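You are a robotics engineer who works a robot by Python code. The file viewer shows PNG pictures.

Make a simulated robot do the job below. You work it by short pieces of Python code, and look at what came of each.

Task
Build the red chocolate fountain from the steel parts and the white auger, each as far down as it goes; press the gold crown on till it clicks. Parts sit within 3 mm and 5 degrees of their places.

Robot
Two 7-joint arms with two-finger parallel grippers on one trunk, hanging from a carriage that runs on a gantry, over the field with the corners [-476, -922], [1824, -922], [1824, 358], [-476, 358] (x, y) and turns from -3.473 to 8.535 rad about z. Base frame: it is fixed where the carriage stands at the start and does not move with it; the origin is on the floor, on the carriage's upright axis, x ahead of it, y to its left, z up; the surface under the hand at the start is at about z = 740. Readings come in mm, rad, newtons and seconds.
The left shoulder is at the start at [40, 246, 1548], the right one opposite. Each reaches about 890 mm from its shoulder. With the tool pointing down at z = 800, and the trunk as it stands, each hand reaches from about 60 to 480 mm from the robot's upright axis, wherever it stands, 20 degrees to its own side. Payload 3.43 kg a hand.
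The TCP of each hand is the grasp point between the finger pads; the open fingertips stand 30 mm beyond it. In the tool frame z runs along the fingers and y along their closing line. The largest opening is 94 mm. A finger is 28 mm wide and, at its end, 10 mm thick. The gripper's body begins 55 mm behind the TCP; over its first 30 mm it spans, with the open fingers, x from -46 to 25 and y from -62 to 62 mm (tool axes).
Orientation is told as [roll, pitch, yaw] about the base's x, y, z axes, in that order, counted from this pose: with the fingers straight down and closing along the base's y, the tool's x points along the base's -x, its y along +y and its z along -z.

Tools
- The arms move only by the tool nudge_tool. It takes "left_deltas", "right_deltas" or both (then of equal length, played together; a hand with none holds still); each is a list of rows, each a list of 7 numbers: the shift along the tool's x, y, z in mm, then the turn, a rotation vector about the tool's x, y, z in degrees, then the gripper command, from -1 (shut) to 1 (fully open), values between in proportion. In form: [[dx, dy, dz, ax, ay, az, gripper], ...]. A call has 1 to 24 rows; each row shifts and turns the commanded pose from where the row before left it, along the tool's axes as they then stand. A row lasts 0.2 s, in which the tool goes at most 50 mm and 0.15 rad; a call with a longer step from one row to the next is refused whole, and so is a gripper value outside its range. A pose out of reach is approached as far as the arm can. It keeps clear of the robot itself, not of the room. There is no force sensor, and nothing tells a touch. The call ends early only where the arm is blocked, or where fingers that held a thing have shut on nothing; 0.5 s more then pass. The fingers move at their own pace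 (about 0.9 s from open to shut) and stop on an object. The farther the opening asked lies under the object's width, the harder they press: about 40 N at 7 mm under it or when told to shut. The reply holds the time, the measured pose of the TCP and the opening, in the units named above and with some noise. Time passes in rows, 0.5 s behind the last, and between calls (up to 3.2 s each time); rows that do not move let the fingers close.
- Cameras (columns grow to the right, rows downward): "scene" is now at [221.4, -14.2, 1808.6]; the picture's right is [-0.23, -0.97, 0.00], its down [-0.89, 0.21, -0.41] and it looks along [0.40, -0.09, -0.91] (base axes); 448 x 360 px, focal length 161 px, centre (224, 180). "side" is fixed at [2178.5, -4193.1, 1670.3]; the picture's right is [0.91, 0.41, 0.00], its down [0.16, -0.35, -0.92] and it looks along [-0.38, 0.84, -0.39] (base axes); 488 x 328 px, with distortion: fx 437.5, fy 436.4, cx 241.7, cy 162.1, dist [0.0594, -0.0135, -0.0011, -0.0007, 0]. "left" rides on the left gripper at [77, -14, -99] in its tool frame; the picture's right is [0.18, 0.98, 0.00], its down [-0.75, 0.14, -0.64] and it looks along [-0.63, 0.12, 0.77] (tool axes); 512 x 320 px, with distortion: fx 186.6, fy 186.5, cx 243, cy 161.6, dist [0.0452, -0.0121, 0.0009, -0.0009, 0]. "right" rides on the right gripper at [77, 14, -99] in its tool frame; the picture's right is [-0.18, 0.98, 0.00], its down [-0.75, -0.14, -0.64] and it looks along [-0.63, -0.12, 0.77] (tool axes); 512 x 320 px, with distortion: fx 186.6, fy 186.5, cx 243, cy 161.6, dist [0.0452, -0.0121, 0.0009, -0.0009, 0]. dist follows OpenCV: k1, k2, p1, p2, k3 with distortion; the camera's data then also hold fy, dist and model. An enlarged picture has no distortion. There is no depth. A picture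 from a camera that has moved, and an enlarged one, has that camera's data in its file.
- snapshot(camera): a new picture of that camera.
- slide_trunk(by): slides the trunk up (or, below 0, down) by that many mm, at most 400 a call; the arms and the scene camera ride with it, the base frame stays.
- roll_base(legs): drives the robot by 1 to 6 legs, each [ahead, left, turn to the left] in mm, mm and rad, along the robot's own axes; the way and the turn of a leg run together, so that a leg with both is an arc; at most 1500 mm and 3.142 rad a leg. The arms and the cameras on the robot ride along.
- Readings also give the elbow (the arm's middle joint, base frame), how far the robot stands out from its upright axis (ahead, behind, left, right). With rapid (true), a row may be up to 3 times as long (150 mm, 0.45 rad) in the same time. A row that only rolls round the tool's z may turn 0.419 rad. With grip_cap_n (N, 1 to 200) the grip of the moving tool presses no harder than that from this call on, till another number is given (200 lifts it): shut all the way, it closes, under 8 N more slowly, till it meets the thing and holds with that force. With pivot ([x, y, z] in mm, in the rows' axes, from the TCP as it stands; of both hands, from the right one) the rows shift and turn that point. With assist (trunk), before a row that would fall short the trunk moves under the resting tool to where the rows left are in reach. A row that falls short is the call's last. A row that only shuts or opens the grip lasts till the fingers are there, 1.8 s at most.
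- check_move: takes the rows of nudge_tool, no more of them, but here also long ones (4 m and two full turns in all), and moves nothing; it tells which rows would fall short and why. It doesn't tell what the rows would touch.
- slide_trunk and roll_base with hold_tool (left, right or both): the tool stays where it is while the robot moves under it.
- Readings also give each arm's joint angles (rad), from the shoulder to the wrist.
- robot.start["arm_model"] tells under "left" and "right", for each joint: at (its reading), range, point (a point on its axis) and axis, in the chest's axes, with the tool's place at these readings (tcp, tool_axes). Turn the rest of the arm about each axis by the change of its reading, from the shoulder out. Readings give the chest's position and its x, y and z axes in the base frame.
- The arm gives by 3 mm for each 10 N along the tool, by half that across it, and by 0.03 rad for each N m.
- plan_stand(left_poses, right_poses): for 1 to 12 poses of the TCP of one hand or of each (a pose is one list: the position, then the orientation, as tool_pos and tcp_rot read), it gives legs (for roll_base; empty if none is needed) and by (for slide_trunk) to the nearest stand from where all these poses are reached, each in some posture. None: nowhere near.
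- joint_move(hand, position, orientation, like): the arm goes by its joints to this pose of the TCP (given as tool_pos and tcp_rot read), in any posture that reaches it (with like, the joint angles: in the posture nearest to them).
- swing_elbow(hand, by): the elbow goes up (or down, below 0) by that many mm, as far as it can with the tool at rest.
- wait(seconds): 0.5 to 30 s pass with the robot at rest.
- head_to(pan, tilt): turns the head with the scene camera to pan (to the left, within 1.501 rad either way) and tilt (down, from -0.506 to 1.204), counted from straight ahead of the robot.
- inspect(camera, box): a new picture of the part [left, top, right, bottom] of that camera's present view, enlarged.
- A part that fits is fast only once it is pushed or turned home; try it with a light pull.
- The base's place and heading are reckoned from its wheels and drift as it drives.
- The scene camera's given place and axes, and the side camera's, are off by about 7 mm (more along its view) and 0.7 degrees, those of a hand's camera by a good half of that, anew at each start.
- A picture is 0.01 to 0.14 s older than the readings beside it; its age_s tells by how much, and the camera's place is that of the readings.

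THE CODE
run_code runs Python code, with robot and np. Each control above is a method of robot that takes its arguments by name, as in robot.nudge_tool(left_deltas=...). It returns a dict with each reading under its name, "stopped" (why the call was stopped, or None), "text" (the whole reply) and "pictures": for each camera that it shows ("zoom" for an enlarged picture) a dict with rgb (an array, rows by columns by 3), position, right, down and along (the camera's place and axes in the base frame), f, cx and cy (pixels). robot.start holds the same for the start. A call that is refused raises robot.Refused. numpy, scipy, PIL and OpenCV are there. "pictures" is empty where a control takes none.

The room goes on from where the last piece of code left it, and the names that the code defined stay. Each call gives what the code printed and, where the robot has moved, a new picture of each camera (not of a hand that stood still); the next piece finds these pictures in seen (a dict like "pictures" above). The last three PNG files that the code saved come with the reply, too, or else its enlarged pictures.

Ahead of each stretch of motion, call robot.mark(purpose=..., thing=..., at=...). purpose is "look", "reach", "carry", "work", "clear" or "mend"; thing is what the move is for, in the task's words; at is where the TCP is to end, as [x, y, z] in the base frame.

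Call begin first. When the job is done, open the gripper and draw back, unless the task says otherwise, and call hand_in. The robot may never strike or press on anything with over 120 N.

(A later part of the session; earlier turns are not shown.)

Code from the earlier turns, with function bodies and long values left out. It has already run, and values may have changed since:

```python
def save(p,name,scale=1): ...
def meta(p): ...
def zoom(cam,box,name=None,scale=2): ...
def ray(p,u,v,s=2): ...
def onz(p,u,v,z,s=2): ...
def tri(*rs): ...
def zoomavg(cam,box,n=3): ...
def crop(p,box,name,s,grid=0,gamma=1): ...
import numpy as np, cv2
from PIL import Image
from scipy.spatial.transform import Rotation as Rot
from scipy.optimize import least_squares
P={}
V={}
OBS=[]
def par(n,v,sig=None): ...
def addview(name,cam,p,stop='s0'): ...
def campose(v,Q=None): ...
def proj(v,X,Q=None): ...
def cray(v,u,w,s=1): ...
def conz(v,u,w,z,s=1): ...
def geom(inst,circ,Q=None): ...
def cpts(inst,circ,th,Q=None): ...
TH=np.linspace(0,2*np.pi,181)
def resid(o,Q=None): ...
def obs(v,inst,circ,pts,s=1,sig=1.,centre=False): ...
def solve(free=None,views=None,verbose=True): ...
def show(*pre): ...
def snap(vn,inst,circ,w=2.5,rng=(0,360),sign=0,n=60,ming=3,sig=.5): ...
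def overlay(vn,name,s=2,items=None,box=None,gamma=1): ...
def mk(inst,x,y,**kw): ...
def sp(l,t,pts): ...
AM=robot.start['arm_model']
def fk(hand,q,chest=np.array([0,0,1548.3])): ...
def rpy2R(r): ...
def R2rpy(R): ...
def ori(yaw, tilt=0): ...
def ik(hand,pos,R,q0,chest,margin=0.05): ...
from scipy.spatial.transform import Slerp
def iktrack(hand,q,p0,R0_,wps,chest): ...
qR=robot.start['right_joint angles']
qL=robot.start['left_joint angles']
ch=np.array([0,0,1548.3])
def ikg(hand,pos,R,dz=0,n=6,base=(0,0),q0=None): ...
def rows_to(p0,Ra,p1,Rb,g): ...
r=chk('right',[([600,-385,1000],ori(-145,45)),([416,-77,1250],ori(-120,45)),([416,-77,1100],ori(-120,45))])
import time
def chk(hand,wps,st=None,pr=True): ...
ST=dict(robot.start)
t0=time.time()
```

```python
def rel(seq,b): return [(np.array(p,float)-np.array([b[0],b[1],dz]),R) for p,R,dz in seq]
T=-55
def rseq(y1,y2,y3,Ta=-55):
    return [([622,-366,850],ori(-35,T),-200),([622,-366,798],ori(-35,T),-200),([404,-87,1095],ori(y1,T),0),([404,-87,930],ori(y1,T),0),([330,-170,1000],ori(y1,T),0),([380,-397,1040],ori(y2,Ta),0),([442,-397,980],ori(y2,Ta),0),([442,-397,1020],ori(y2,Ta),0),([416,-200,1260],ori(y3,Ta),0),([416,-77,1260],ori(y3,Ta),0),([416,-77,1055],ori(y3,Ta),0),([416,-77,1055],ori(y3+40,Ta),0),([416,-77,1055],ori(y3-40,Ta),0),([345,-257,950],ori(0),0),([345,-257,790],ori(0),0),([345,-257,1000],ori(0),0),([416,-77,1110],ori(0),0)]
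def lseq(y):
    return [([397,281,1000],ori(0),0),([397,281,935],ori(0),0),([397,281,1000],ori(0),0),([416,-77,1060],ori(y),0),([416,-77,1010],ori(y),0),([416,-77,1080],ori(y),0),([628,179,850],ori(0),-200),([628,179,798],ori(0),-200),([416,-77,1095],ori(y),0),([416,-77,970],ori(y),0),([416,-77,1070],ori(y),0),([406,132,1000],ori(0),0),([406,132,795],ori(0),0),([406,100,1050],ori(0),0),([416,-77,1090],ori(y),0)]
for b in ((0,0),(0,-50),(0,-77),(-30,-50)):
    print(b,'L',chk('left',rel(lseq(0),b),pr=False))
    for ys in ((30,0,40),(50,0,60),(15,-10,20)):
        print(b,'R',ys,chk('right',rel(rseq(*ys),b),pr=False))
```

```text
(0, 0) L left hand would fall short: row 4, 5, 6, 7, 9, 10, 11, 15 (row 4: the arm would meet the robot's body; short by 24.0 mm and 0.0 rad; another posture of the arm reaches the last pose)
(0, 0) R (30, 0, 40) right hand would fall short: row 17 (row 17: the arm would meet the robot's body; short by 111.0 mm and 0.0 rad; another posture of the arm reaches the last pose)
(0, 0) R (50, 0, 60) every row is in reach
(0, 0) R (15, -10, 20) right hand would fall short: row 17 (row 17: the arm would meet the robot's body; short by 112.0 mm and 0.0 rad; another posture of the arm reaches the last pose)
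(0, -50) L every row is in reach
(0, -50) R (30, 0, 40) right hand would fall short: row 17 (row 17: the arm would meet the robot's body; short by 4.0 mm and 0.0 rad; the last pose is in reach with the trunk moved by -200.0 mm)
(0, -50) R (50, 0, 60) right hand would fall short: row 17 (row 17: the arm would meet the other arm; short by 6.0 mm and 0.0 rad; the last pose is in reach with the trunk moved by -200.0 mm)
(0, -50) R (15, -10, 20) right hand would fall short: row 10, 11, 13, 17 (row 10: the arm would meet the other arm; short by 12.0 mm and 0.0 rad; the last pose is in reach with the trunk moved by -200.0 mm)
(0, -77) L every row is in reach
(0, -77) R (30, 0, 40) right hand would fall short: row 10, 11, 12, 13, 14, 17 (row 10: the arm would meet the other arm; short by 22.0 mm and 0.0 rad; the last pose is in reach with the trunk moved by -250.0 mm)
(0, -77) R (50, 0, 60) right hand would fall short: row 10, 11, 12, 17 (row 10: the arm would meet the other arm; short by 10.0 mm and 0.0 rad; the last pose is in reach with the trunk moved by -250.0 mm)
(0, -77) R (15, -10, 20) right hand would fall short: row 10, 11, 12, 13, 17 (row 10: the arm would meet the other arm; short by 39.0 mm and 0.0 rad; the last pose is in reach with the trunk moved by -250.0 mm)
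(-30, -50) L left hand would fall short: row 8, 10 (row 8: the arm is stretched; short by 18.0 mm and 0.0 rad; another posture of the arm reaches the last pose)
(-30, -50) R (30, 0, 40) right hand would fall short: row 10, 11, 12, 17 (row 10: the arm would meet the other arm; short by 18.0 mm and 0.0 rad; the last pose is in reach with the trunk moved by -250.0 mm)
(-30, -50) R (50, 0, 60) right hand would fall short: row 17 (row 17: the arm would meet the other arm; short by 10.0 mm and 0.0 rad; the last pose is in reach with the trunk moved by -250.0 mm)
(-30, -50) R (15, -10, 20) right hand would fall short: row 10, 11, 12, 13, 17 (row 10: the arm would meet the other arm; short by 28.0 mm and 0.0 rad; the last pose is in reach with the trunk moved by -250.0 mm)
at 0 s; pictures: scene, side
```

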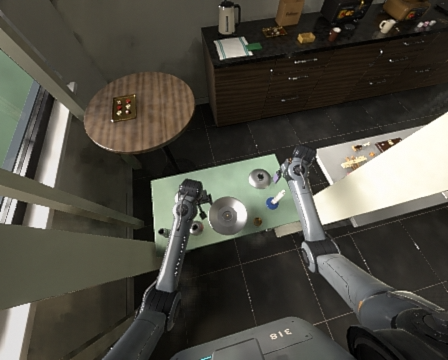

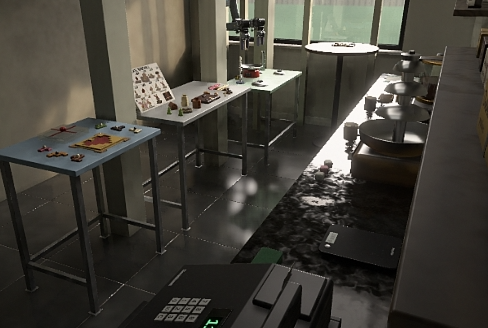

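```python
def toolpose(hand,st=None):
    st=st or ST; return np.array(st[hand+'_tool_pos'],float),rpy2R(st[hand+'_tcp_rot'])
fl1=zoom('left',[115,95,200,148]); fl2=zoom('left',[275,120,360,173])
fr1=zoom('right',[130,125,215,178]); fr2=zoom('right',[280,100,365,153])
for n,c in (('fl1','left'),('fl2','left'),('fr1','right'),('fr2','right')): addview(n,c,globals()[n])
def drawfing(vn,hand,op,s=2):
    p,R=toolpose(hand); a=overlay(vn,None,s,gamma=.6)
    for sy in(-1,1):
        X=np.array([[14,sy*op/2,0],[14,sy*op/2,30],[-14,sy*op/2,30],[-14,sy*op/2,0]])@R.T+p
        cv2.polylines(a,[((proj(V[vn],X)*s-.5)*16).astype(np.int32)],False,(255,255,0),1,cv2.LINE_AA,4)
    return a
Image.fromarray(np.vstack([drawfing('fl1','left',93.8),drawfing('fl2','left',93.8)])).save('a.png')
Image.fromarray(np.vstack([drawfing('fr1','right',93.8),drawfing('fr2','right',93.8)])).save('b.png')
for h,v in (('left',fl1),('right',fr1)):
    p,R=toolpose(h); print(R.T@(v['position']-p)); print(np.round(R.T@np.stack([v['right'],v['down'],v['along']],1),4).tolist())
r=robot.snapshot(camera='left'); print(r['text'])
```

```text
[ 77.23 -13.65 -98.24]
[[0.182, -0.7532, -0.6321], [0.9833, 0.1399, 0.1165], [0.0007, -0.6427, 0.7661]]
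[ 77.68  15.38 -99.69]
[[-0.185, -0.7534, -0.631], [0.9827, -0.1429, -0.1175], [-0.0017, -0.6418, 0.7668]]
taken
at 0 s; pictures: a.png, b.png
```

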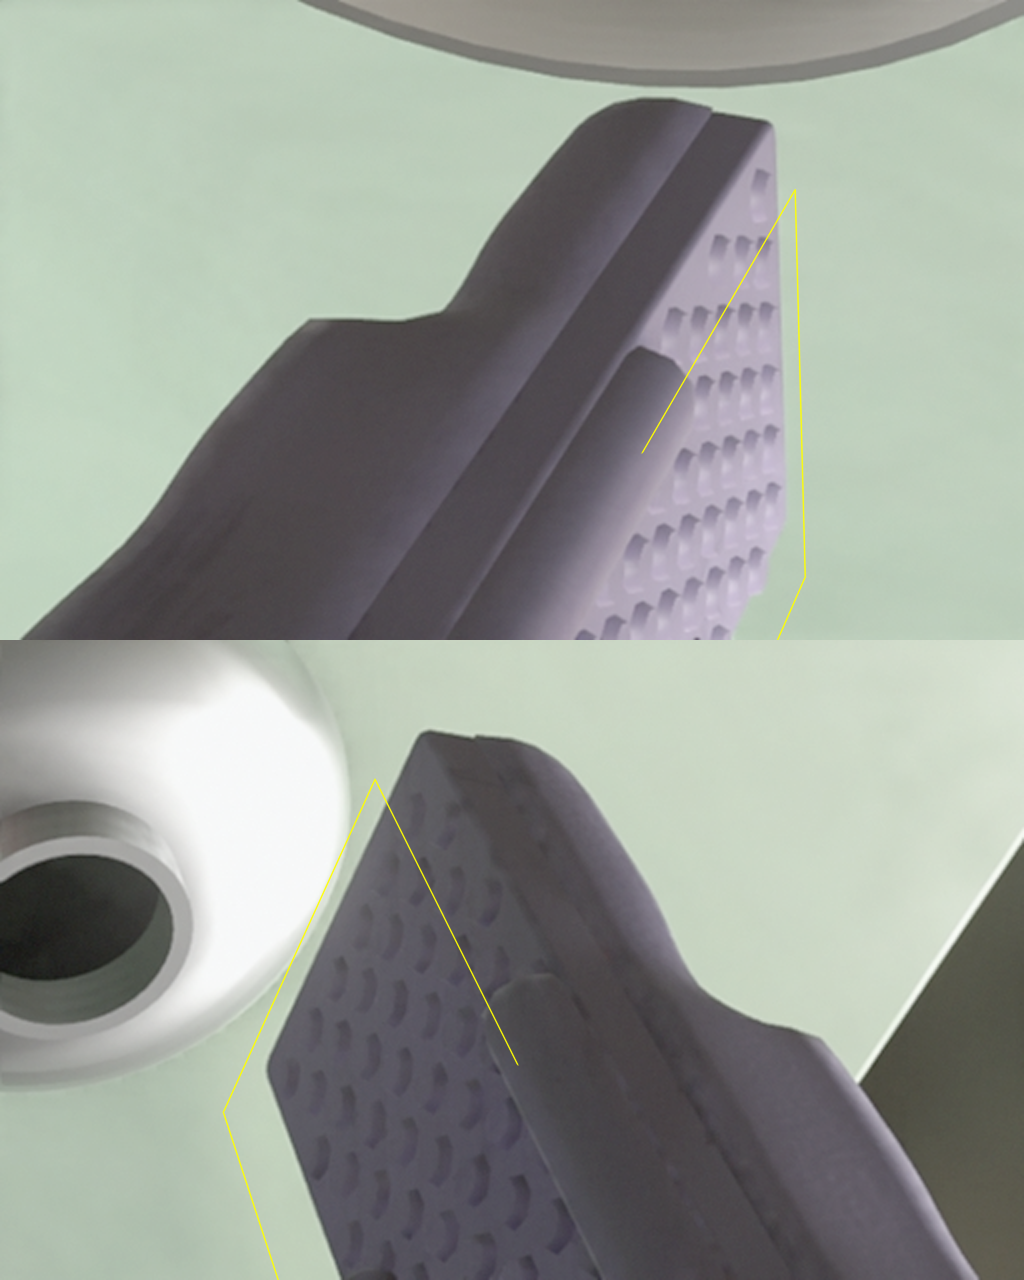

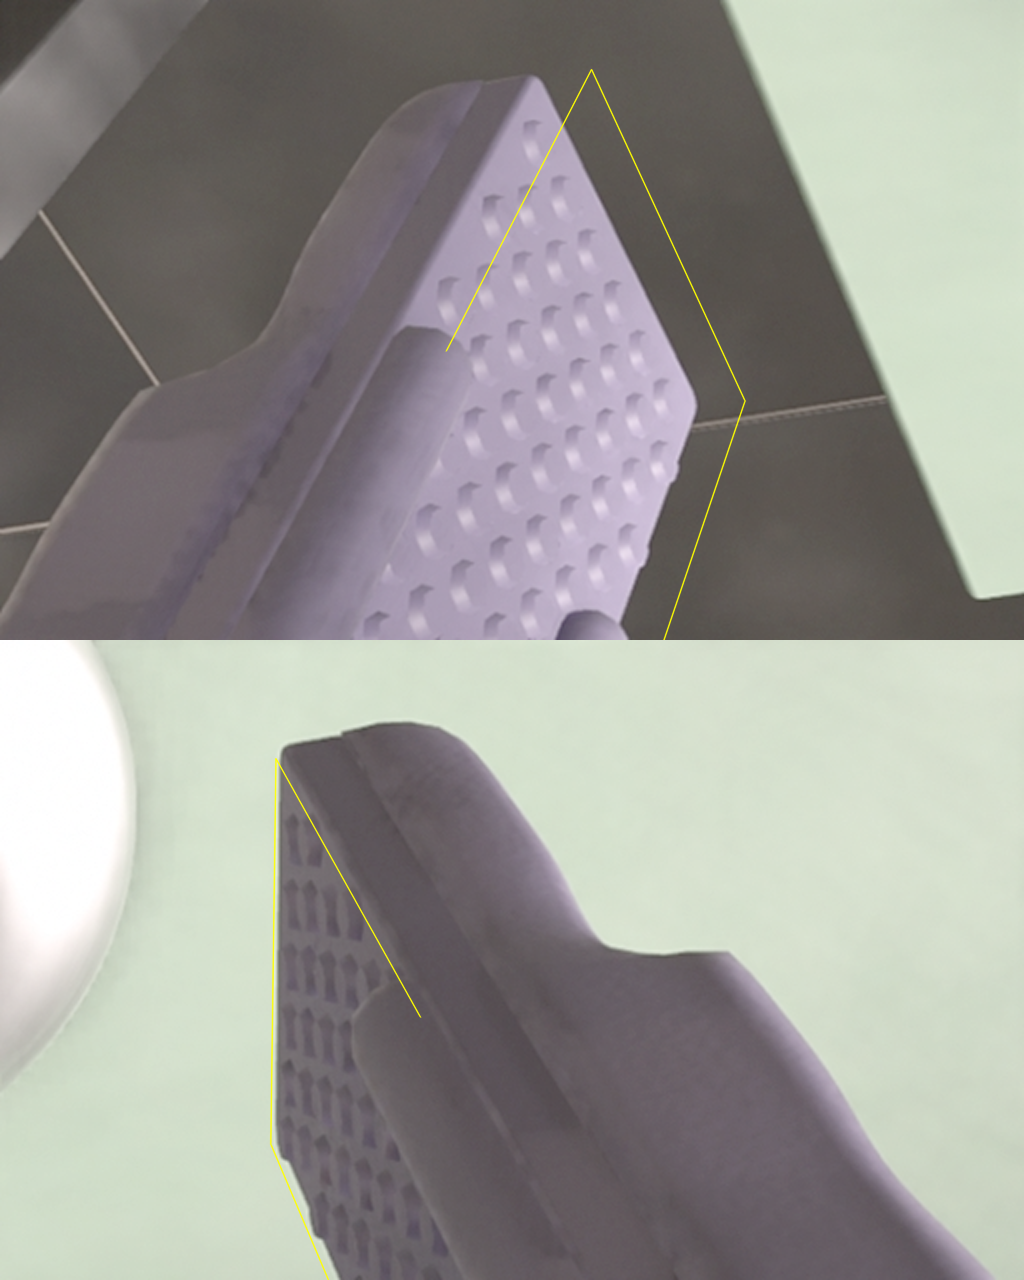

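```python
_resid0=resid
def resid(o,Q=None):
    if 'fn' in o: return o['fn'](Q or P)
    return _resid0(o,Q)
def mount(hand):
    s=-1 if hand=='left' else 1; a=np.radians(10.57); t=np.radians(40)
    rad=np.array([np.cos(a),s*np.sin(a),0]); z=np.array([0,0,1.])
    al=-rad*np.sin(t)+z*np.cos(t); dn=-rad*np.cos(t)-z*np.sin(t); rt=np.cross(dn,al)
    return rad*78.6+z*-99,np.stack([rt,dn,al],1)
print(mount('left'),mount('right'))
def tool_from_cam(hand,p):
    o,Rm=mount(hand); Rc=np.stack([p['right'],p['down'],p['along']],1); u,_,vt=np.linalg.svd(Rc@Rm.T); R=u@vt
    return np.array(p['position'])-R@o,R
par('fing.wx',14,.4); par('fing.dy',.7,1); par('fing.zt',30,.7)
def fobs(vn,hand,sy,op,pts):
    v=dict(V[vn]); o,Rm=mount(hand); v.update(position=o,right=Rm[:,0],down=Rm[:,1],along=Rm[:,2],stop='none'); pts=np.array(pts)/2
    def fn(Q):
        X=np.array([[sx*Q['fing.wx'],sy*(op/2+Q['fing.dy']),Q['fing.zt']] for sx in (1,-1)])
        return (proj(v,X,Q)-pts).ravel()
    OBS[:]=[o for o in OBS if o['v']!='F'+vn]; OBS.append(dict(v='F'+vn,inst='fing',circ='',fn=fn,sig=1.2))
fobs('fl1','left',-1,93.9,[(774,121),(786,523)]); fobs('fl2','left',1,93.9,[(425,88),(266,430)])
fobs('fr1','right',-1,93.9,[(537,72),(698,405)]); fobs('fr2','right',1,93.9,[(281,107),(277,510)])
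solve(verbose=False); print([resid(o) for o in OBS if 'fn' in o])
def rawproj(cam,X):
    p=robot.snapshot(camera=cam)['pictures'][cam]; v=dict(p); v['cam']=cam
    o,R=campose(v); Y=(np.atleast_2d(X)-o)@R; x=Y[:,:2]/Y[:,2:]
    if 'dist' in p:
        r2=np.minimum((x**2).sum(1,keepdims=True),3); x=x*(1+p['dist'][0]*r2+p['dist'][1]*r2**2)
    return x*p['f']+[p['cx'],p['cy']],p['rgb'].shape
def look(name,cam,items,stop,pad=1.15,n=2):
    X=np.vstack([cpts(*it,TH[::6]) if isinstance(it[0],str) else np.atleast_2d(it) for it in items]); uv,sh=rawproj(cam,X); H,W=sh[:2]
    lo=np.clip(uv.min(0),0,[W,H]); hi=np.clip(uv.max(0),0,[W,H]); c=(lo+hi)/2; k=min(1,max(((hi-lo)*pad/[W,H]).max(),1/6))
    h=np.array([W,H])*k/2; c=np.clip(c,h,np.array([W,H])-h)
    p=zoomavg(cam,np.round([*(c-h),*(c+h)]),n); addview(name,cam,p,stop); return p
def tile(names,fn,cols=2,s=1.25,items={},gamma=.8):
    ims=[overlay(n,None,s,items.get(n),gamma=gamma) for n in names]; H=max(i.shape[0] for i in ims); W=max(i.shape[1] for i in ims)
    out=np.zeros((H*((len(ims)+cols-1)//cols),W*cols,3),np.uint8)
    for k,i in enumerate(ims):
        cv2.putText(i,names[k],(5,15),0,.5,(255,255,0),1); out[k//cols*H:k//cols*H+i.shape[0],k%cols*W:k%cols*W+i.shape[1]]=i
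    Image.fromarray(out).save(fn)
look('lD','left',[('mid','bot')],'s0'); look('lE','left',[('big','bot')],'s0'); look('lF','left',[('small','bot')],'s0'); look('lG','left',[('base','rim')],'s0'); look('rC','right',[('base','rim')],'s0')
look('sE','scene',[('crown','top_o')],'s0')
def resnap():
    for v,i,c,kw in (('lD','mid','top_o',{}),('lD','mid','top_i',dict(sign=1)),('lF','small','top_o',{}),('lF','small','top_i',dict(sign=1)),('lE','big','top_o',{}),('lE','big','top_i',dict(sign=1)),
      ('rB','big','top_o',{}),('rB','big','top_i',dict(sign=1)),('sC','big','top_i',dict(sign=1,w=1.5)),('sD','small','top_i',dict(sign=1,w=1.5)),('sB','base','floor',dict(rng=(10,230))),('sB','base','rim',dict(rng=(170,390))),('lC','base','floor',{}),('lC','base','sock_i',{}),('lC','base','sock_o',{}),('lG','base','rim',dict(rng=(-90,50)))):
        snap(v,i,c,**kw)
resnap(); solve(verbose=False); resnap(); solve(verbose=False)
show('table','fing.','scene.','side.','left.','right.','base.','tube.','big.','mid.','small.','auger.','crown.')
tile(['lD','lE','lF','lG','rC','lC'],'a.png',items={'rC':[('base','rim')]})
crop(V['sE'],(184,140,264,220),'b.png',8,10,.7)
```

```text
(array([ 77.27, -14.42, -99.  ]), array([[ 0.18, -0.75, -0.63],
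       [ 0.98,  0.14,  0.12],
       [ 0.  , -0.64,  0.77]])) (array([ 77.27,  14.42, -99.  ]), array([[-0.18, -0.75, -0.63],
       [ 0.98, -0.14, -0.12],
       [ 0.  , -0.64,  0.77]]))
[array([0.05, 0.11, 0.13, 0.2 ]), array([-0.17, -0.27, -0.16,  0.28]), array([-0.2 , -0.24, -0.01, -0.08]), array([ 0.44,  0.37, -0.18, -5.68])]
table =741.69(1.36)
fing. wx=13.95(0.13), dy=1.28(0.40), zt=29.94(0.67)
scene. p0=-2.43(2.51), r0=-0.18(0.14), p1=-6.68(2.38), r1=0.01(0.14), p2=9.59(1.75), r2=0.93(0.09)
side. p0=-1.54(3.89), r0=-0.03(0.03), p1=-2.12(2.92), r1=0.16(0.06), p2=0.23(6.43), r2=-0.10(0.10)
left. p0=-0.69(0.30), r0=0.36(0.12), p1=0.56(0.54), r1=-0.09(0.10), p2=3.63(1.19), r2=0.17(0.07)
right. p0=3.61(0.33), r0=0.15(0.10), p1=-2.32(0.51), r1=-0.47(0.11), p2=1.90(1.23), r2=0.01(0.09)
base. x=418.82(0.73), y=-75.96(0.49), h_rim=109.07(0.52), r_rim=115.63(0.26), h_floor=75.32(0.63), r_floor=61.88(0.16), h_sock=97.39(0.59), r_sock_o=31.88(0.09), r_sock_i=28.39(0.09), h_pin=88.73(1.09), r_pin=4.00(20.00)
tube. x=400.50(0.78), y=279.91(1.08), h_top=206.30(0.65), r_top_o=17.42(0.16), r_top_i=16.50(20.00), h_s3=162.84(0.77), r_s3=20.81(0.56), h_s2=120.80(0.81), r_s2=24.07(0.51), h_s1=77.66(0.94), r_s1=27.26(1.14), r_bot=26.55(0.76)
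big. x=638.39(0.93), y=-375.08(0.69), h_top=39.81(0.51), r_top_o=28.45(0.09), r_top_i=24.31(0.09), r_bot=84.04(0.29)
mid. x=630.58(0.99), y=178.55(0.76), h_top=36.50(0.67), r_top_o=25.41(0.11), r_top_i=21.30(0.11), r_bot=66.30(0.54)
small. x=409.83(0.82), y=132.61(0.68), h_top=34.61(0.85), r_top_o=22.36(0.09), r_top_i=18.27(0.08), r_bot=47.75(0.49)
auger. x=442.97(0.80), y=-394.58(0.58), h_top=246.98(0.89), r_top=5.96(0.11), h_blue=10.69(0.82), r_blue=41.52(0.23)
crown. x=347.43(1.00), y=-255.00(0.89), h_top=30.89(0.77), r_top_o=28.04(0.48), r_top_i=27.00(20.00), h_in=15.00(20.00), r_in_o=19.00(20.00), r_in_i=11.00(20.00)
at 0 s; pictures: a.png, b.png
```

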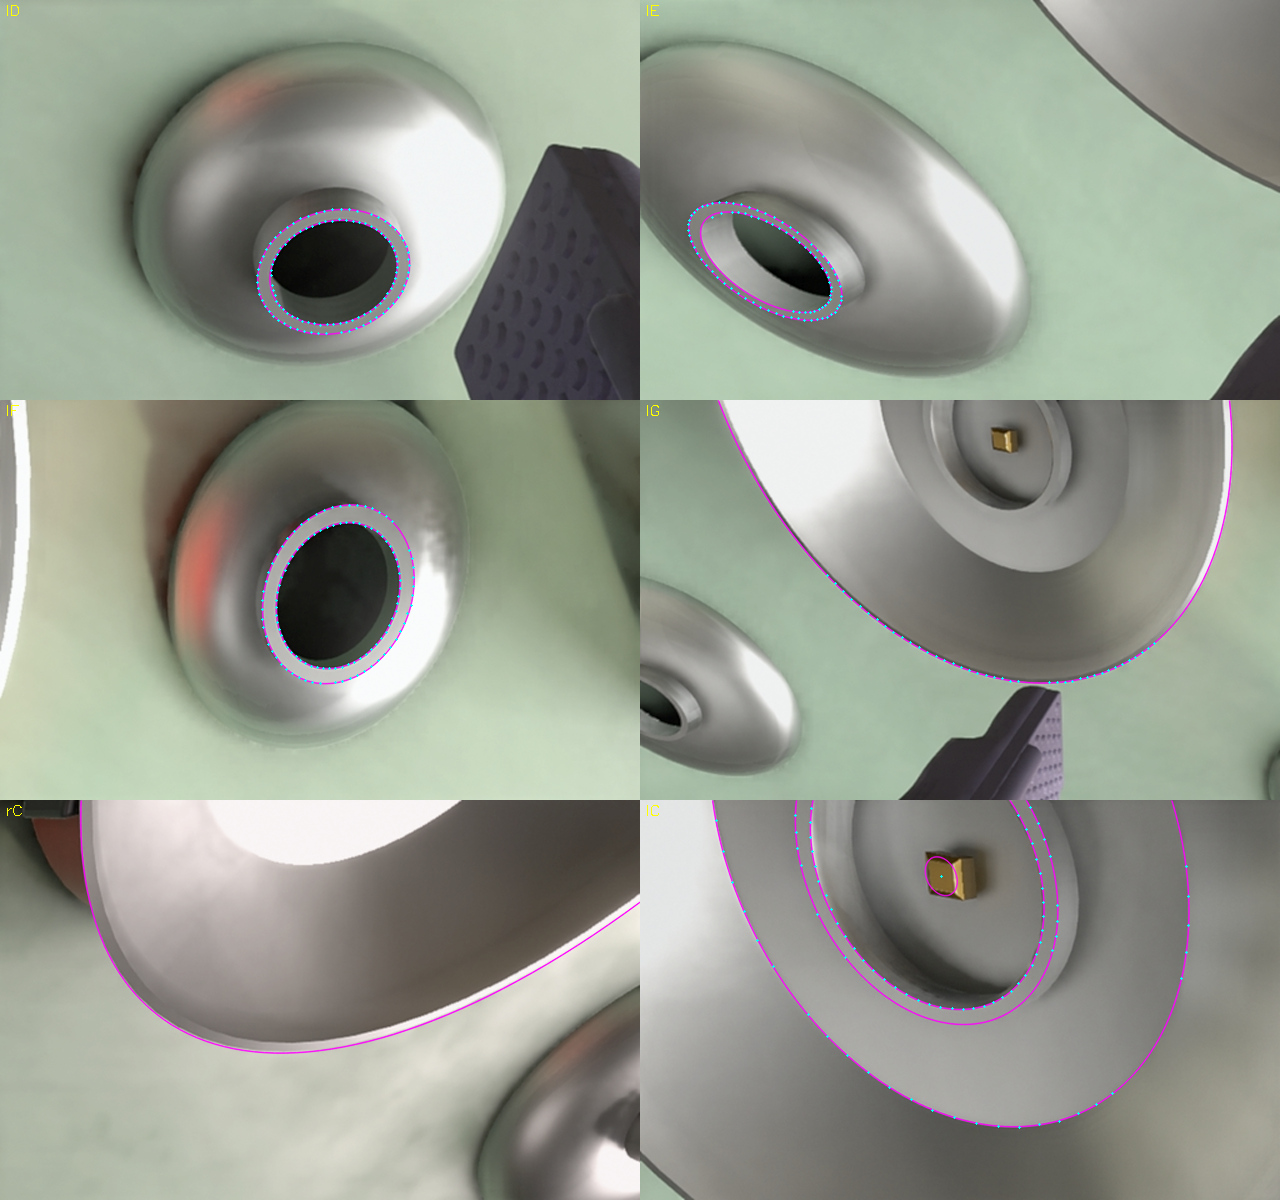

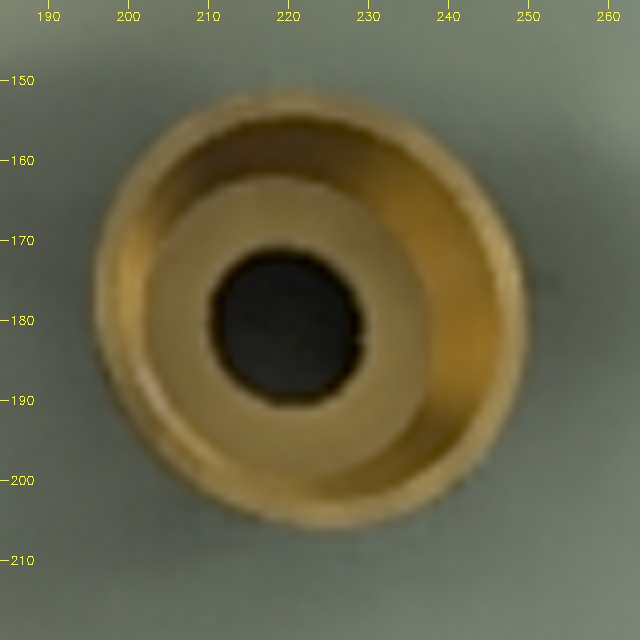

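```python
fobs('fr2','right',1,93.9,[(281,107),(277,499)])
for t in('big','mid','small'):
    par(t+'.h_neck',P[t+'.h_top']-13,5); par(t+'.r_neck',P[t+'.r_top_o'],.05); par(t+'.h_low',P[t+'.h_top']-15,5); par(t+'.r_low',P[t+'.r_top_i'],.05)
for k in range(2):
    w=4 if k==0 else 2
    snap('rB','big','neck',w,(130,230));snap('lD','mid','neck',w,(160,260));snap('lE','big','neck',w,(70,170))
    snap('rB','big','low',w,(-50,50),1);snap('lD','mid','low',w,(-20,80),1);snap('lE','big','low',w,(-110,-10),1);snap('lF','small','low',w,(20,120),1)
    snap('rC','base','rim',3,(-80,20),-1)
    solve(verbose=False)
show('table','base.','big.','mid.','small.')
tile(['lD','lE','lF','rB'],'a.png')
look('lH','left',[('base','pin')],'s0',n=4)
c=proj(V['lH'],geom('base','pin')[0])[0].astype(int); print(c)
crop(V['lH'],(c[0]-40,c[1]-45,c[0]+60,c[1]+45),'b.png',8,10,.7)
```

```text
table =741.68(1.57)
base. x=418.85(0.94), y=-76.03(0.48), h_rim=108.98(0.51), r_rim=115.65(0.24), h_floor=75.33(0.62), r_floor=61.88(0.15), h_sock=97.38(0.58), r_sock_o=31.88(0.09), r_sock_i=28.39(0.09), h_pin=88.71(1.09), r_pin=4.00(20.00)
big. x=638.51(1.08), y=-375.21(0.65), h_top=39.81(0.49), r_top_o=28.45(0.09), r_top_i=24.32(0.09), r_bot=84.05(0.28), h_neck=25.83(0.53), r_neck=28.45(0.05), h_low=23.74(0.53), r_low=24.31(0.05)
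mid. x=630.55(1.17), y=178.49(0.73), h_top=36.53(0.66), r_top_o=25.40(0.11), r_top_i=21.30(0.10), r_bot=66.31(0.53), h_neck=22.59(0.74), r_neck=25.41(0.05), h_low=20.54(0.69), r_low=21.30(0.05)
small. x=409.83(1.02), y=132.49(0.66), h_top=34.69(0.83), r_top_o=22.35(0.09), r_top_i=18.26(0.08), r_bot=47.76(0.50), h_neck=21.61(5.00), r_neck=22.36(0.05), h_low=19.30(0.84), r_low=18.27(0.05)
[256  85]
at 0 s; pictures: a.png, b.png
```

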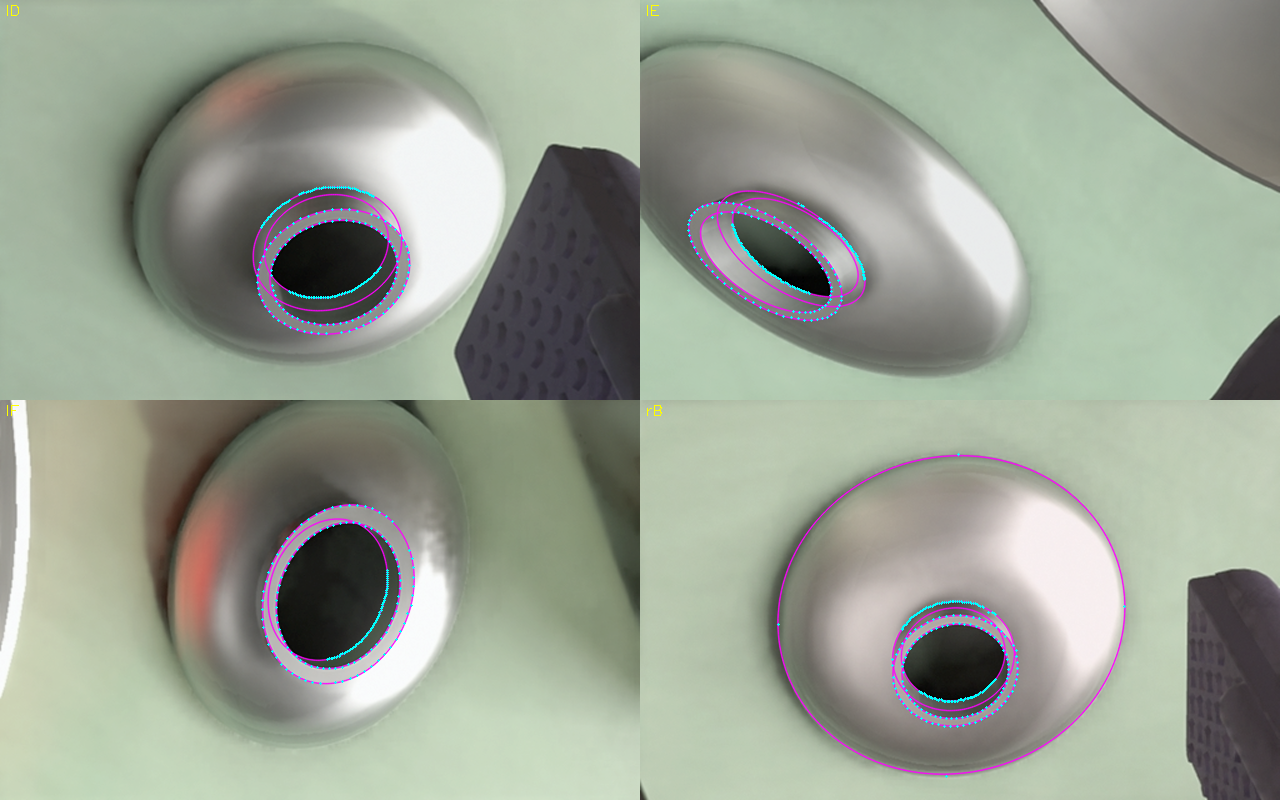

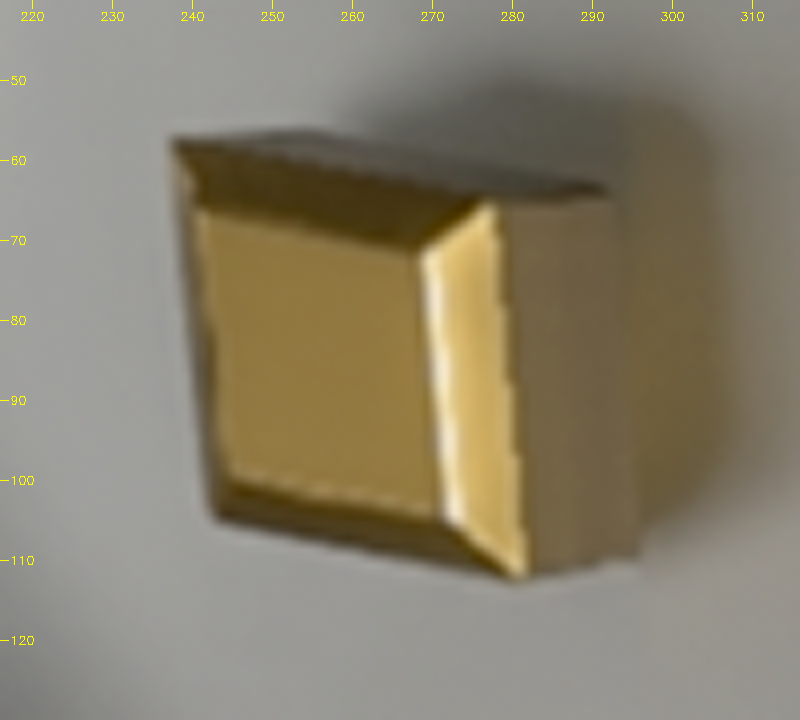

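```python
pc=np.array([conz(V['lH'],216+u/8,40+v/8,741.7+87)[:2] for u,v in ((170,137),(497,200),(527,584),(213,520))])
e=np.roll(pc,-1,0)-pc; print('pin',pc.mean(0),np.linalg.norm(e,axis=1),np.degrees(np.arctan2(e[:,1],e[:,0]))%90)
CMD={h:tool_from_cam(h,robot.start['pictures'][h]) for h in('left','right')}
CMD={h:((CMD[h][0]+toolpose(h)[0])/2,ori(0)) for h in CMD}; GR={'left':1.,'right':1.}
def gcmd(mm): return float(np.clip(mm/47-1,-1,1))
def upd(r):
    ST.update({k:v for k,v in r.items() if k!='pictures'})
    if r.get('stopped'): print('STOPPED:',r['stopped'])
def plan(p0,Ra,wps,v=42,w=7.5,blend=40,acc=14):
    # wps: list of (pos,R); corners rounded, eased at both ends
    ps=[np.array(p0,float)]+[np.array(p,float) for p,_ in wps]; Rs=Rot.from_matrix([Ra]+[R for _,R in wps])
    L=[max(np.linalg.norm(ps[i+1]-ps[i]),np.degrees((Rs[i].inv()*Rs[i+1]).magnitude())*v/w,1e-3) for i in range(len(wps))]
    S=np.r_[0,np.cumsum(L)]; sl=Slerp(S,Rs)
    def lin(s): return np.array([np.interp(s,S,[p[k] for p in ps]) for k in range(3)])
    def at(s):
        for i in range(1,len(S)-1):
            b=min(blend[i-1] if hasattr(blend,'__len__') else blend,L[i-1]/2,L[i]/2)
            if b>0 and abs(s-S[i])<b:
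                u=(s-S[i]+b)/(2*b); return (1-u)**2*lin(S[i]-b)+2*u*(1-u)*ps[i]+u*u*lin(S[i]+b)
        return lin(s)
    n=1
    while True:
        st=np.array([min(v,acc*(k+.7),acc*(n-k-.5)) for k in range(n)])
        if st.sum()>=S[-1]: break
        n+=1
    ss=np.minimum(np.cumsum(st)*S[-1]/st.sum(),S[-1])
    return [(at(s),sl(s).as_matrix()) for s in ss]
def mkrows(hand,poses,g=None):
    p,R=CMD[hand]; rows=[]
    for i,(p1,R1) in enumerate(poses):
        gi=GR[hand] if g is None else (g[i] if hasattr(g,'__len__') else g)
        rows.append([round(float(x),3) for x in rows_to(p,R,p1,R1,gi)]); p,R=p1,R1
    return rows
def status(hand):
    p,R=toolpose(hand); print(hand,'t',ST['time'],'pos',p,'err',p-CMD[hand][0],'roterr deg',np.degrees(Rot.from_matrix(R@CMD[hand][1].T).as_rotvec()),'open',ST[hand+'_opening'],'q',ST[hand+'_joint angles'],'elbow',ST[hand+'_elbow'],'chest',ST['chest position'])
def run(hand,poses,g=None,check=True,**kw):
    rows=mkrows(hand,poses,g); assert len(rows)<=24,len(rows)
    if check:
        t=robot.check_move(**{hand+'_deltas':rows})['text']
        if 'every row' not in t: raise RuntimeError(t)
    r=robot.nudge_tool(**{hand+'_deltas':rows},**kw); upd(r); CMD[hand]=poses[-1]; GR[hand]=rows[-1][6]; status(hand)
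    if r.get('stopped'): print(r['text'])
    return r
def go(hand,wps,g=None,check=True,v=42,w=7.5,blend=40,acc=14,**kw):
    return run(hand,plan(*CMD[hand],wps,v,w,blend,acc),g,check,**kw)
def grip(hand,g,**kw): return run(hand,[CMD[hand]],g,False,**kw)
def mark(purpose,thing,at): robot.mark(purpose=purpose,thing=thing,at=[round(float(x),1) for x in at])
mark('reach','steel tube',[400.5,280,930])
b0=np.array(ST['chest position'])
r=robot.roll_base(legs=[[0,-55,0]]); upd(r); print(r['text'])
for h in CMD:
    ts=[tool_from_cam(h,robot.snapshot(camera=h)['pictures'][h]) for _ in range(4)]
    print(h,[t[0] for t in ts],[np.degrees(R2rpy(t[1])) for t in ts])
    CMD[h]=(np.mean([t[0] for t in ts],0),Rot.from_matrix([t[1] for t in ts]).mean().as_matrix())
r=go('left',[([402,270,1030],ori(0)),([400.5,280,990],ori(0))])
print(r['text'])
```

```text
pin [418.83 -75.71] [9.03 8.94 8.85 8.82] [1.42 0.48 0.68 1.67]
time: 1.3
left_tool_pos: [460.8, -1.8, 1067.8]
left_tcp_rot: [0.001, 0.001, 0.002]
left_opening: 93.8
left_joint angles: [0.19, -0.094, -0.401, 1.543, -0.066, -1.754, 0.476]
left_elbow: [132.1, 150.2, 1222.2]
right_tool_pos: [485.7, -441.7, 1091.8]
right_tcp_rot: [-0.001, -0.001, 0.001]
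right_opening: 93.8
right_joint angles: [0.237, 0.183, 0.066, 1.534, 0.654, -1.84, -0.745]
right_elbow: [149.7, -365.9, 1233.9]
trunk travel left (down, up): [-781.0, 0.0]
robot x, y, heading: [2.9, -57.0, 0.001]
stands out: [540.0, 94.0, 309.0, 449.0]
chest position: [0.5, -55.6, 1548.7]
chest axes: [[1.0, 0.0001, 0.0], [-0.0001, 1.0, 0.0001], [0.0, -0.0001, 1.0]]
head pan, tilt: [-0.229, 1.148]
left [array([ 460.36,   -2.  , 1068.23]), array([ 460.36,   -2.  , 1068.23]), array([ 460.36,   -2.  , 1068.23]), array([ 460.36,   -2.  , 1068.23])] [array([ 0.01, -0.02,  0.12]), array([ 0.01, -0.02,  0.12]), array([ 0.01, -0.02,  0.12]), array([ 0.01, -0.02,  0.12])]
right [array([ 485.36, -440.75, 1092.32]), array([ 485.36, -440.75, 1092.32]), array([ 485.36, -440.75, 1092.32]), array([ 485.36, -440.75, 1092.32])] [array([-0.05, -0.  , -0.04]), array([-0.05, -0.  , -0.04]), array([-0.05, -0.  , -0.04]), array([-0.05, -0.  , -0.04])]
left t 3.9 pos [401.3 279.7 991.5] err [ 0.8 -0.3  1.5] roterr deg [0.06 0.06 0.11] open 93.8 q [-0.056, -0.019, 0.286, 1.641, -0.201, -1.583, -0.086] elbow [51.7, 195.9, 1210.7] chest [0.5, -56.0, 1548.7]
time: 3.9
left_tool_pos: [401.3, 279.7, 991.5]
left_tcp_rot: [0.001, 0.001, 0.002]
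left_opening: 93.8
left_joint angles: [-0.056, -0.019, 0.286, 1.641, -0.201, -1.583, -0.086]
left_elbow: [51.7, 195.9, 1210.7]
right_tool_pos: [485.7, -442.1, 1091.8]
right_tcp_rot: [-0.001, -0.001, 0.001]
right_opening: 93.8
right_joint angles: [0.237, 0.183, 0.066, 1.534, 0.654, -1.84, -0.745]
right_elbow: [149.7, -365.9, 1233.9]
left joints allow a turn about the tool's z of: [4.014, -4.538]
trunk travel left (down, up): [-781.0, 0.0]
robot x, y, heading: [2.9, -57.3, 0.001]
stands out: [540.0, 94.0, 397.0, 449.0]
chest position: [0.5, -56.0, 1548.7]
chest axes: [[1.0, 0.0001, 0.0], [-0.0001, 1.0, 0.0], [0.0, 0.0, 1.0]]
head pan, tilt: [-0.229, 1.148]
at 4 s; pictures: scene, right, left, side
```

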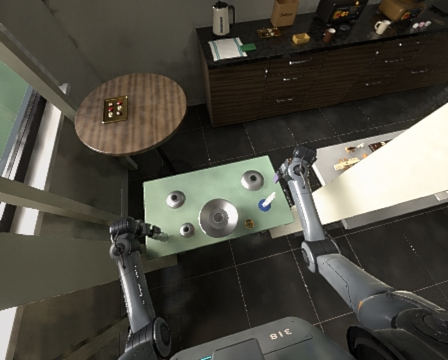

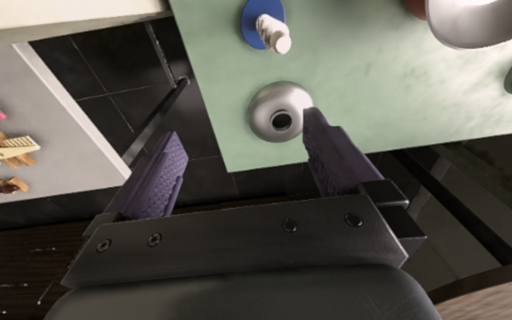

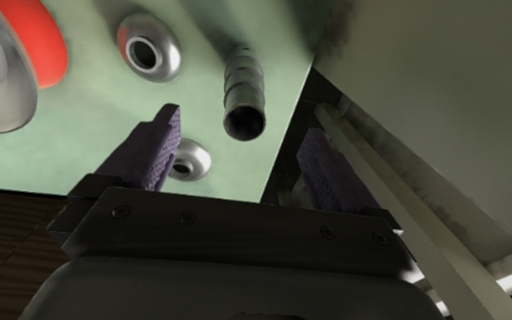

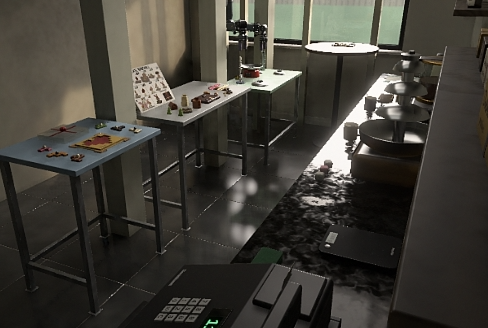

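```python
par('f0.x',0,1.5);par('f0.y',0,1.5);par('f0.t',0,.15)
_campose0=campose
def campose(v,Q=None):
    Q=Q or P; o,R=_campose0(v,Q)
    if v.get('stop')=='s0' and v['cam']!='side':
        t=np.radians(Q['f0.t']); Z=np.array([[np.cos(t),-np.sin(t),0],[np.sin(t),np.cos(t),0],[0,0,1]])
        return Z@o+np.array([Q['f0.x'],Q['f0.y'],0]),Z@R
    return o,R
look('l1t','left',[('tube','top_o')],'s1'); look('l1u','left',[('tube','top_o'),('tube','bot')],'s1'); look('l1s','left',[('small','top_o')],'s1'); look('l1m','left',[('mid','top_o')],'s1'); look('l1b','left',[('base','rim')],'s1')
look('s1b','scene',[('base','rim'),('crown','top_o')],'s1'); look('s1m','scene',[('mid','bot'),('small','bot')],'s1'); look('s1g','scene',[('big','bot'),('auger','blue')],'s1')
look('r1g','right',[('big','top_o')],'s1'); look('r1a','right',[('auger','top'),('auger','blue')],'s1')
for w in (4,1.5):
    for v,i,c,kw in (('l1s','small','top_o',{}),('l1s','small','top_i',{}),('l1m','mid','top_o',dict(rng=(-30,200))),('s1b','base','floor',dict(rng=(10,230))),('s1b','base','rim',dict(rng=(170,390))),('s1m','mid','top_i',dict(sign=1,rng=(130,300))),('s1m','small','top_i',dict(sign=1,rng=(140,310))),('s1g','big','top_i',dict(sign=1,rng=(60,230))),('r1g','big','top_o',{}),('r1g','big','top_i',dict(sign=1))):
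        snap(v,i,c,w=min(w,2.5) if v[0]=='s' else w,**kw)
    snap('sC','big','top_i',1.5,(60,230),1); snap('sD','small','top_i',1.5,(130,300),1)
    solve(verbose=False)
show('table','f0.','scene.','left.','right.','left@s1','base.','tube.','big.','mid.','small.')
tile(['l1t','l1u','l1s','l1m','l1b','r1a'],'a.png',items={'l1t':[('tube','top_o')],'l1u':[('tube',c) for c in('s1','s2','s3','bot')],'l1b':[('base','rim')],'r1a':[('auger','top'),('auger','blue')]})
tile(['s1b','s1m','s1g','r1g'],'b.png')
```

```text
table =741.78(1.37)
f0. x=-0.21(0.55), y=-0.04(0.71), t=-0.00(0.05)
scene. p0=-3.58(1.79), r0=-0.22(0.12), p1=-6.96(2.05), r1=0.07(0.10), p2=10.23(1.52), r2=0.89(0.07)
left. p0=-0.72(0.24), r0=0.34(0.10), p1=0.52(0.51), r1=-0.08(0.08), p2=3.62(1.30), r2=0.15(0.06)
right. p0=3.71(0.29), r0=0.15(0.09), p1=-2.28(0.49), r1=-0.51(0.10), p2=1.91(1.32), r2=0.05(0.07)
left@s1 .p0=0.02(0.47), .r0=-0.00(0.07), .p1=0.05(0.44), .r1=0.02(0.07), .p2=0.03(0.42), .r2=-0.03(0.07)
base. x=418.59(0.81), y=-76.13(0.55), h_rim=108.89(0.49), r_rim=115.63(0.19), h_floor=75.16(0.58), r_floor=61.89(0.12), h_sock=97.21(0.55), r_sock_o=31.89(0.08), r_sock_i=28.40(0.08), h_pin=88.52(1.08), r_pin=4.00(20.00)
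tube. x=400.16(0.82), y=279.56(0.87), h_top=206.34(0.61), r_top_o=17.40(0.15), r_top_i=16.50(20.00), h_s3=162.86(0.78), r_s3=20.79(0.57), h_s2=120.87(0.81), r_s2=24.07(0.54), h_s1=77.75(0.94), r_s1=27.23(1.14), r_bot=26.50(0.79)
big. x=638.26(0.99), y=-375.26(0.68), h_top=39.73(0.48), r_top_o=28.43(0.07), r_top_i=24.32(0.07), r_bot=84.03(0.27), h_neck=25.74(0.52), r_neck=28.45(0.05), h_low=23.64(0.51), r_low=24.31(0.05)
mid. x=630.03(1.01), y=178.27(0.60), h_top=36.88(0.59), r_top_o=25.36(0.09), r_top_i=21.27(0.10), r_bot=66.27(0.53), h_neck=23.01(0.67), r_neck=25.41(0.05), h_low=20.89(0.63), r_low=21.30(0.05)
small. x=409.60(0.84), y=132.51(0.54), h_top=34.32(0.65), r_top_o=22.34(0.06), r_top_i=18.30(0.05), r_bot=47.71(0.49), h_neck=21.61(5.00), r_neck=22.36(0.05), h_low=18.91(0.72), r_low=18.27(0.05)
at 4 s; pictures: a.png, b.png
```

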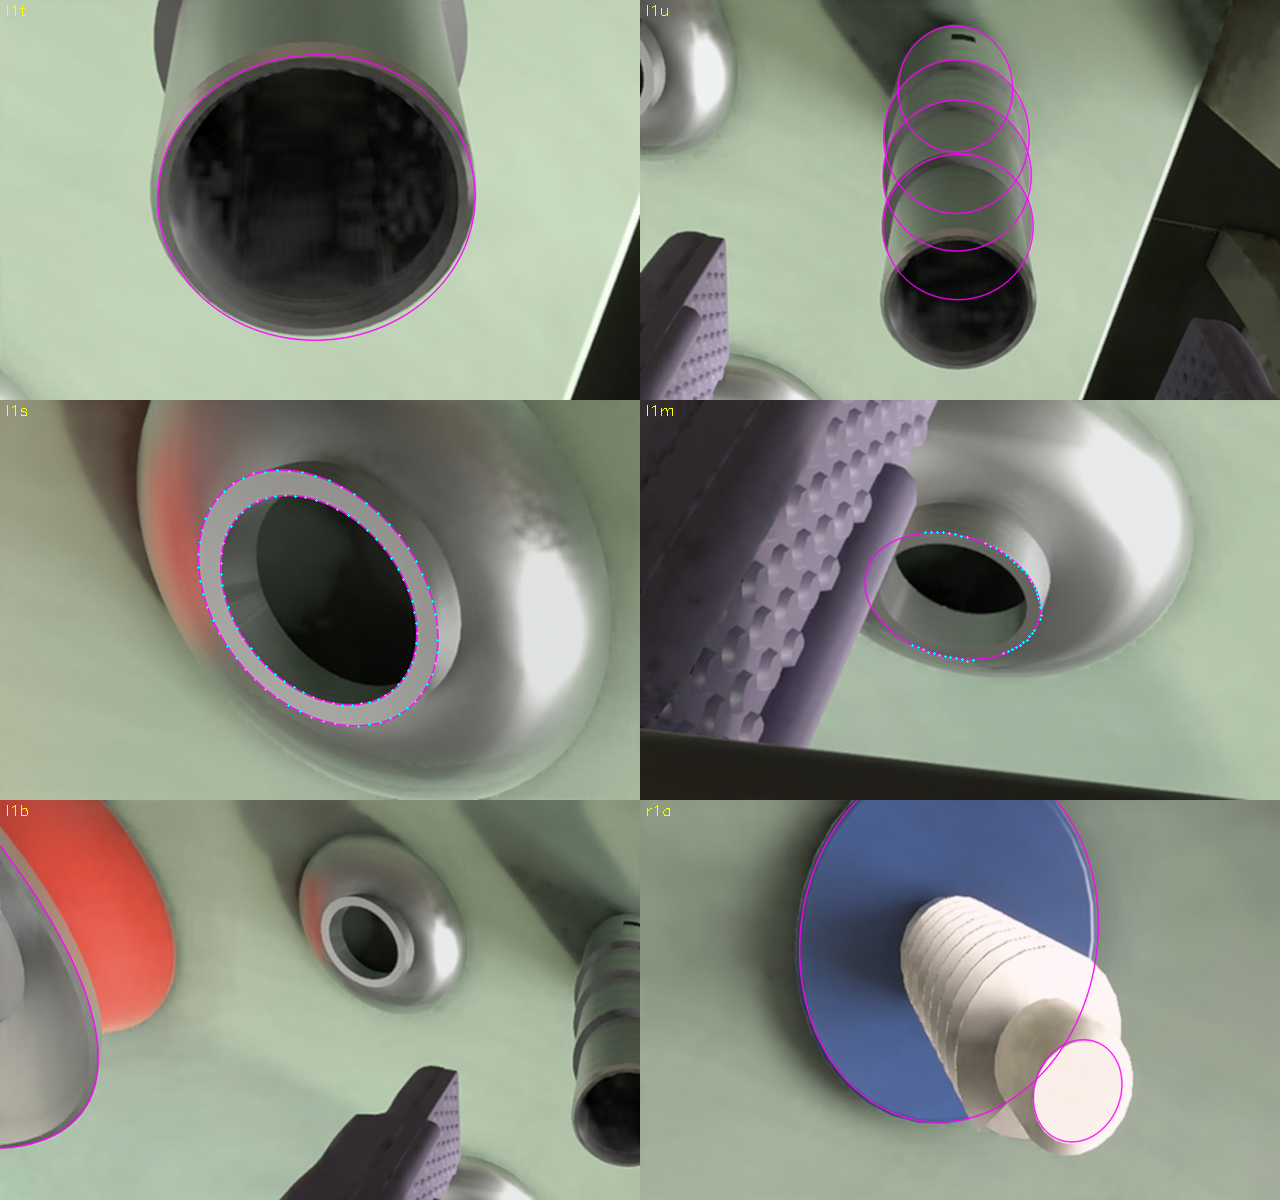

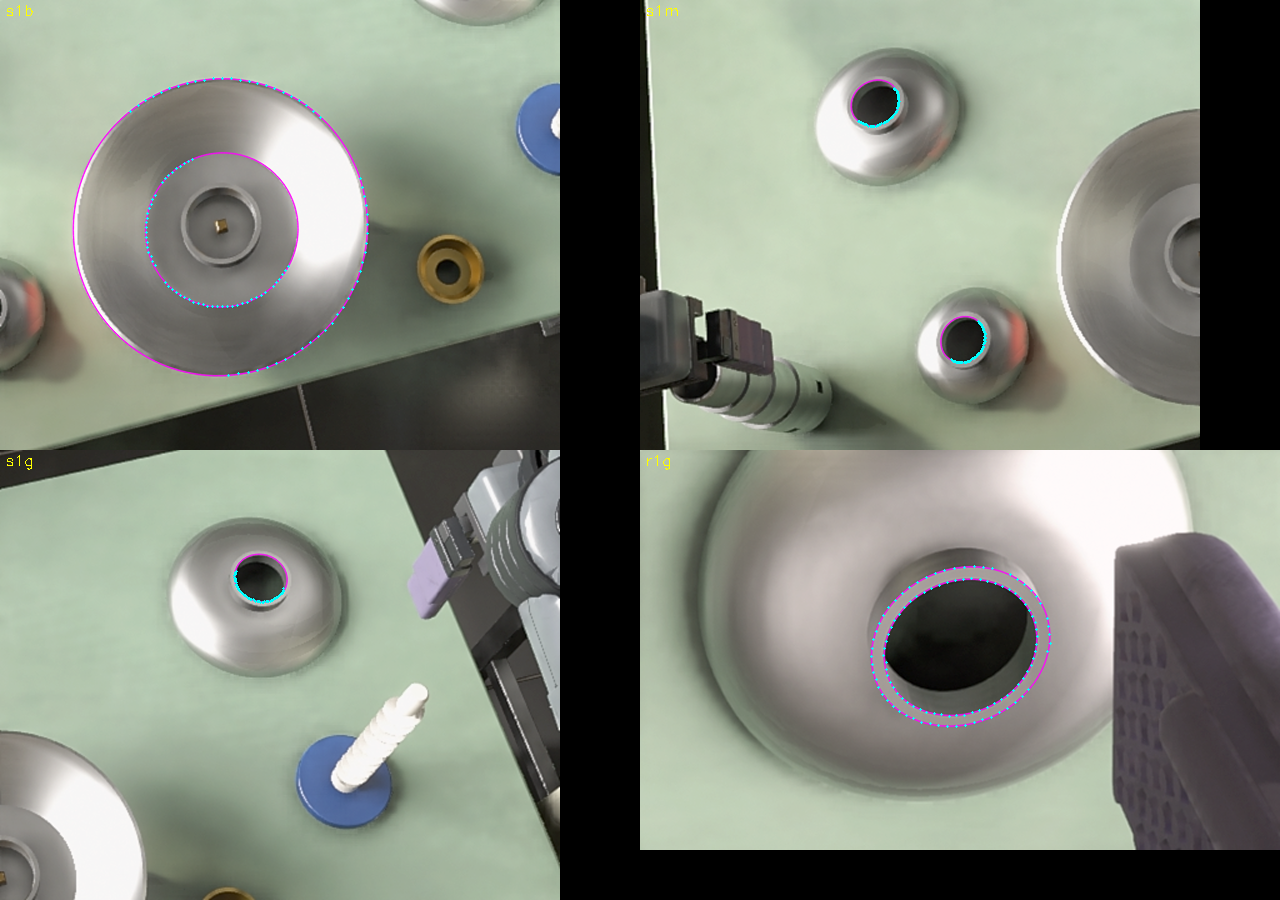

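```python
par('tube.r_top_i',15,1); par('tube.h_ch',205,1.5); par('tube.r_ch',18,.3)
for w in (6,2.5):
    snap('l1t','tube','top_i',w,(120,240),1); snap('l1t','tube','ch',w,(-100,100),1); snap('r1a','auger','top',2.5); snap('rA','auger','top',2.5)
    solve(verbose=False)
show('table','tube.','auger.')
tx,ty=P['tube.x'],P['tube.y']
print(tool_from_cam('left',V['l1t'])[0],CMD['left'][0])
mark('reach','steel tube',[tx,ty,930])
r=go('left',[([tx-.3,ty+.2,929],ori(0))],g=gcmd(52),v=25)
r=grip('left',-1)
look('l2u','left',[('tube','s3'),('tube','bot')],'s2'); look('l2b','left',[('tube','s1'),('tube','bot')],'s2'); look('l2t','left',[('tube','ch')],'s2');look('l2s','left',[('small','top_o')],'s2')
it=[('tube',c) for c in('s1','s2','s3','bot')]
tile(['l2u','l2b','l2t','l1t'],'a.png',items={'l2u':it,'l2b':it,'l2t':[('tube','ch'),('tube','top_i')]})
```

```text
table =741.60(1.27)
tube. x=400.45(0.70), y=279.20(0.50), h_top=206.40(0.50), r_top_o=17.40(0.15), r_top_i=16.04(0.11), h_s3=162.78(0.74), r_s3=20.79(0.56), h_s2=120.78(0.78), r_s2=24.07(0.51), h_s1=77.68(0.94), r_s1=27.30(1.26), r_bot=26.61(0.75), h_ch=204.26(0.54), r_ch=18.03(0.08)
auger. x=443.22(0.71), y=-394.63(0.47), h_top=246.85(0.82), r_top=5.96(0.03), h_blue=10.62(0.78), r_blue=41.50(0.22)
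[401.01 278.75 990.32] [400.5 280.  990. ]
left t 5.2 pos [401.5 279.1 929.4] err [ 1.35 -0.3   0.4 ] roterr deg [0.06 0.06 0.11] open 52.3 q [-0.037, 0.021, 0.246, 1.438, -0.178, -1.407, -0.07] elbow [60.1, 205.8, 1210.7] chest [0.5, -56.0, 1548.7]
left t 6.5 pos [401.6 279.3 929.4] err [ 1.45 -0.1   0.4 ] roterr deg [0.06 0.06 0.11] open 41.6 q [-0.035, 0.021, 0.248, 1.436, -0.178, -1.405, -0.072] elbow [60.1, 205.8, 1210.7] chest [0.5, -55.9, 1548.7]
at 7 s; pictures: scene, left, side, a.png
```

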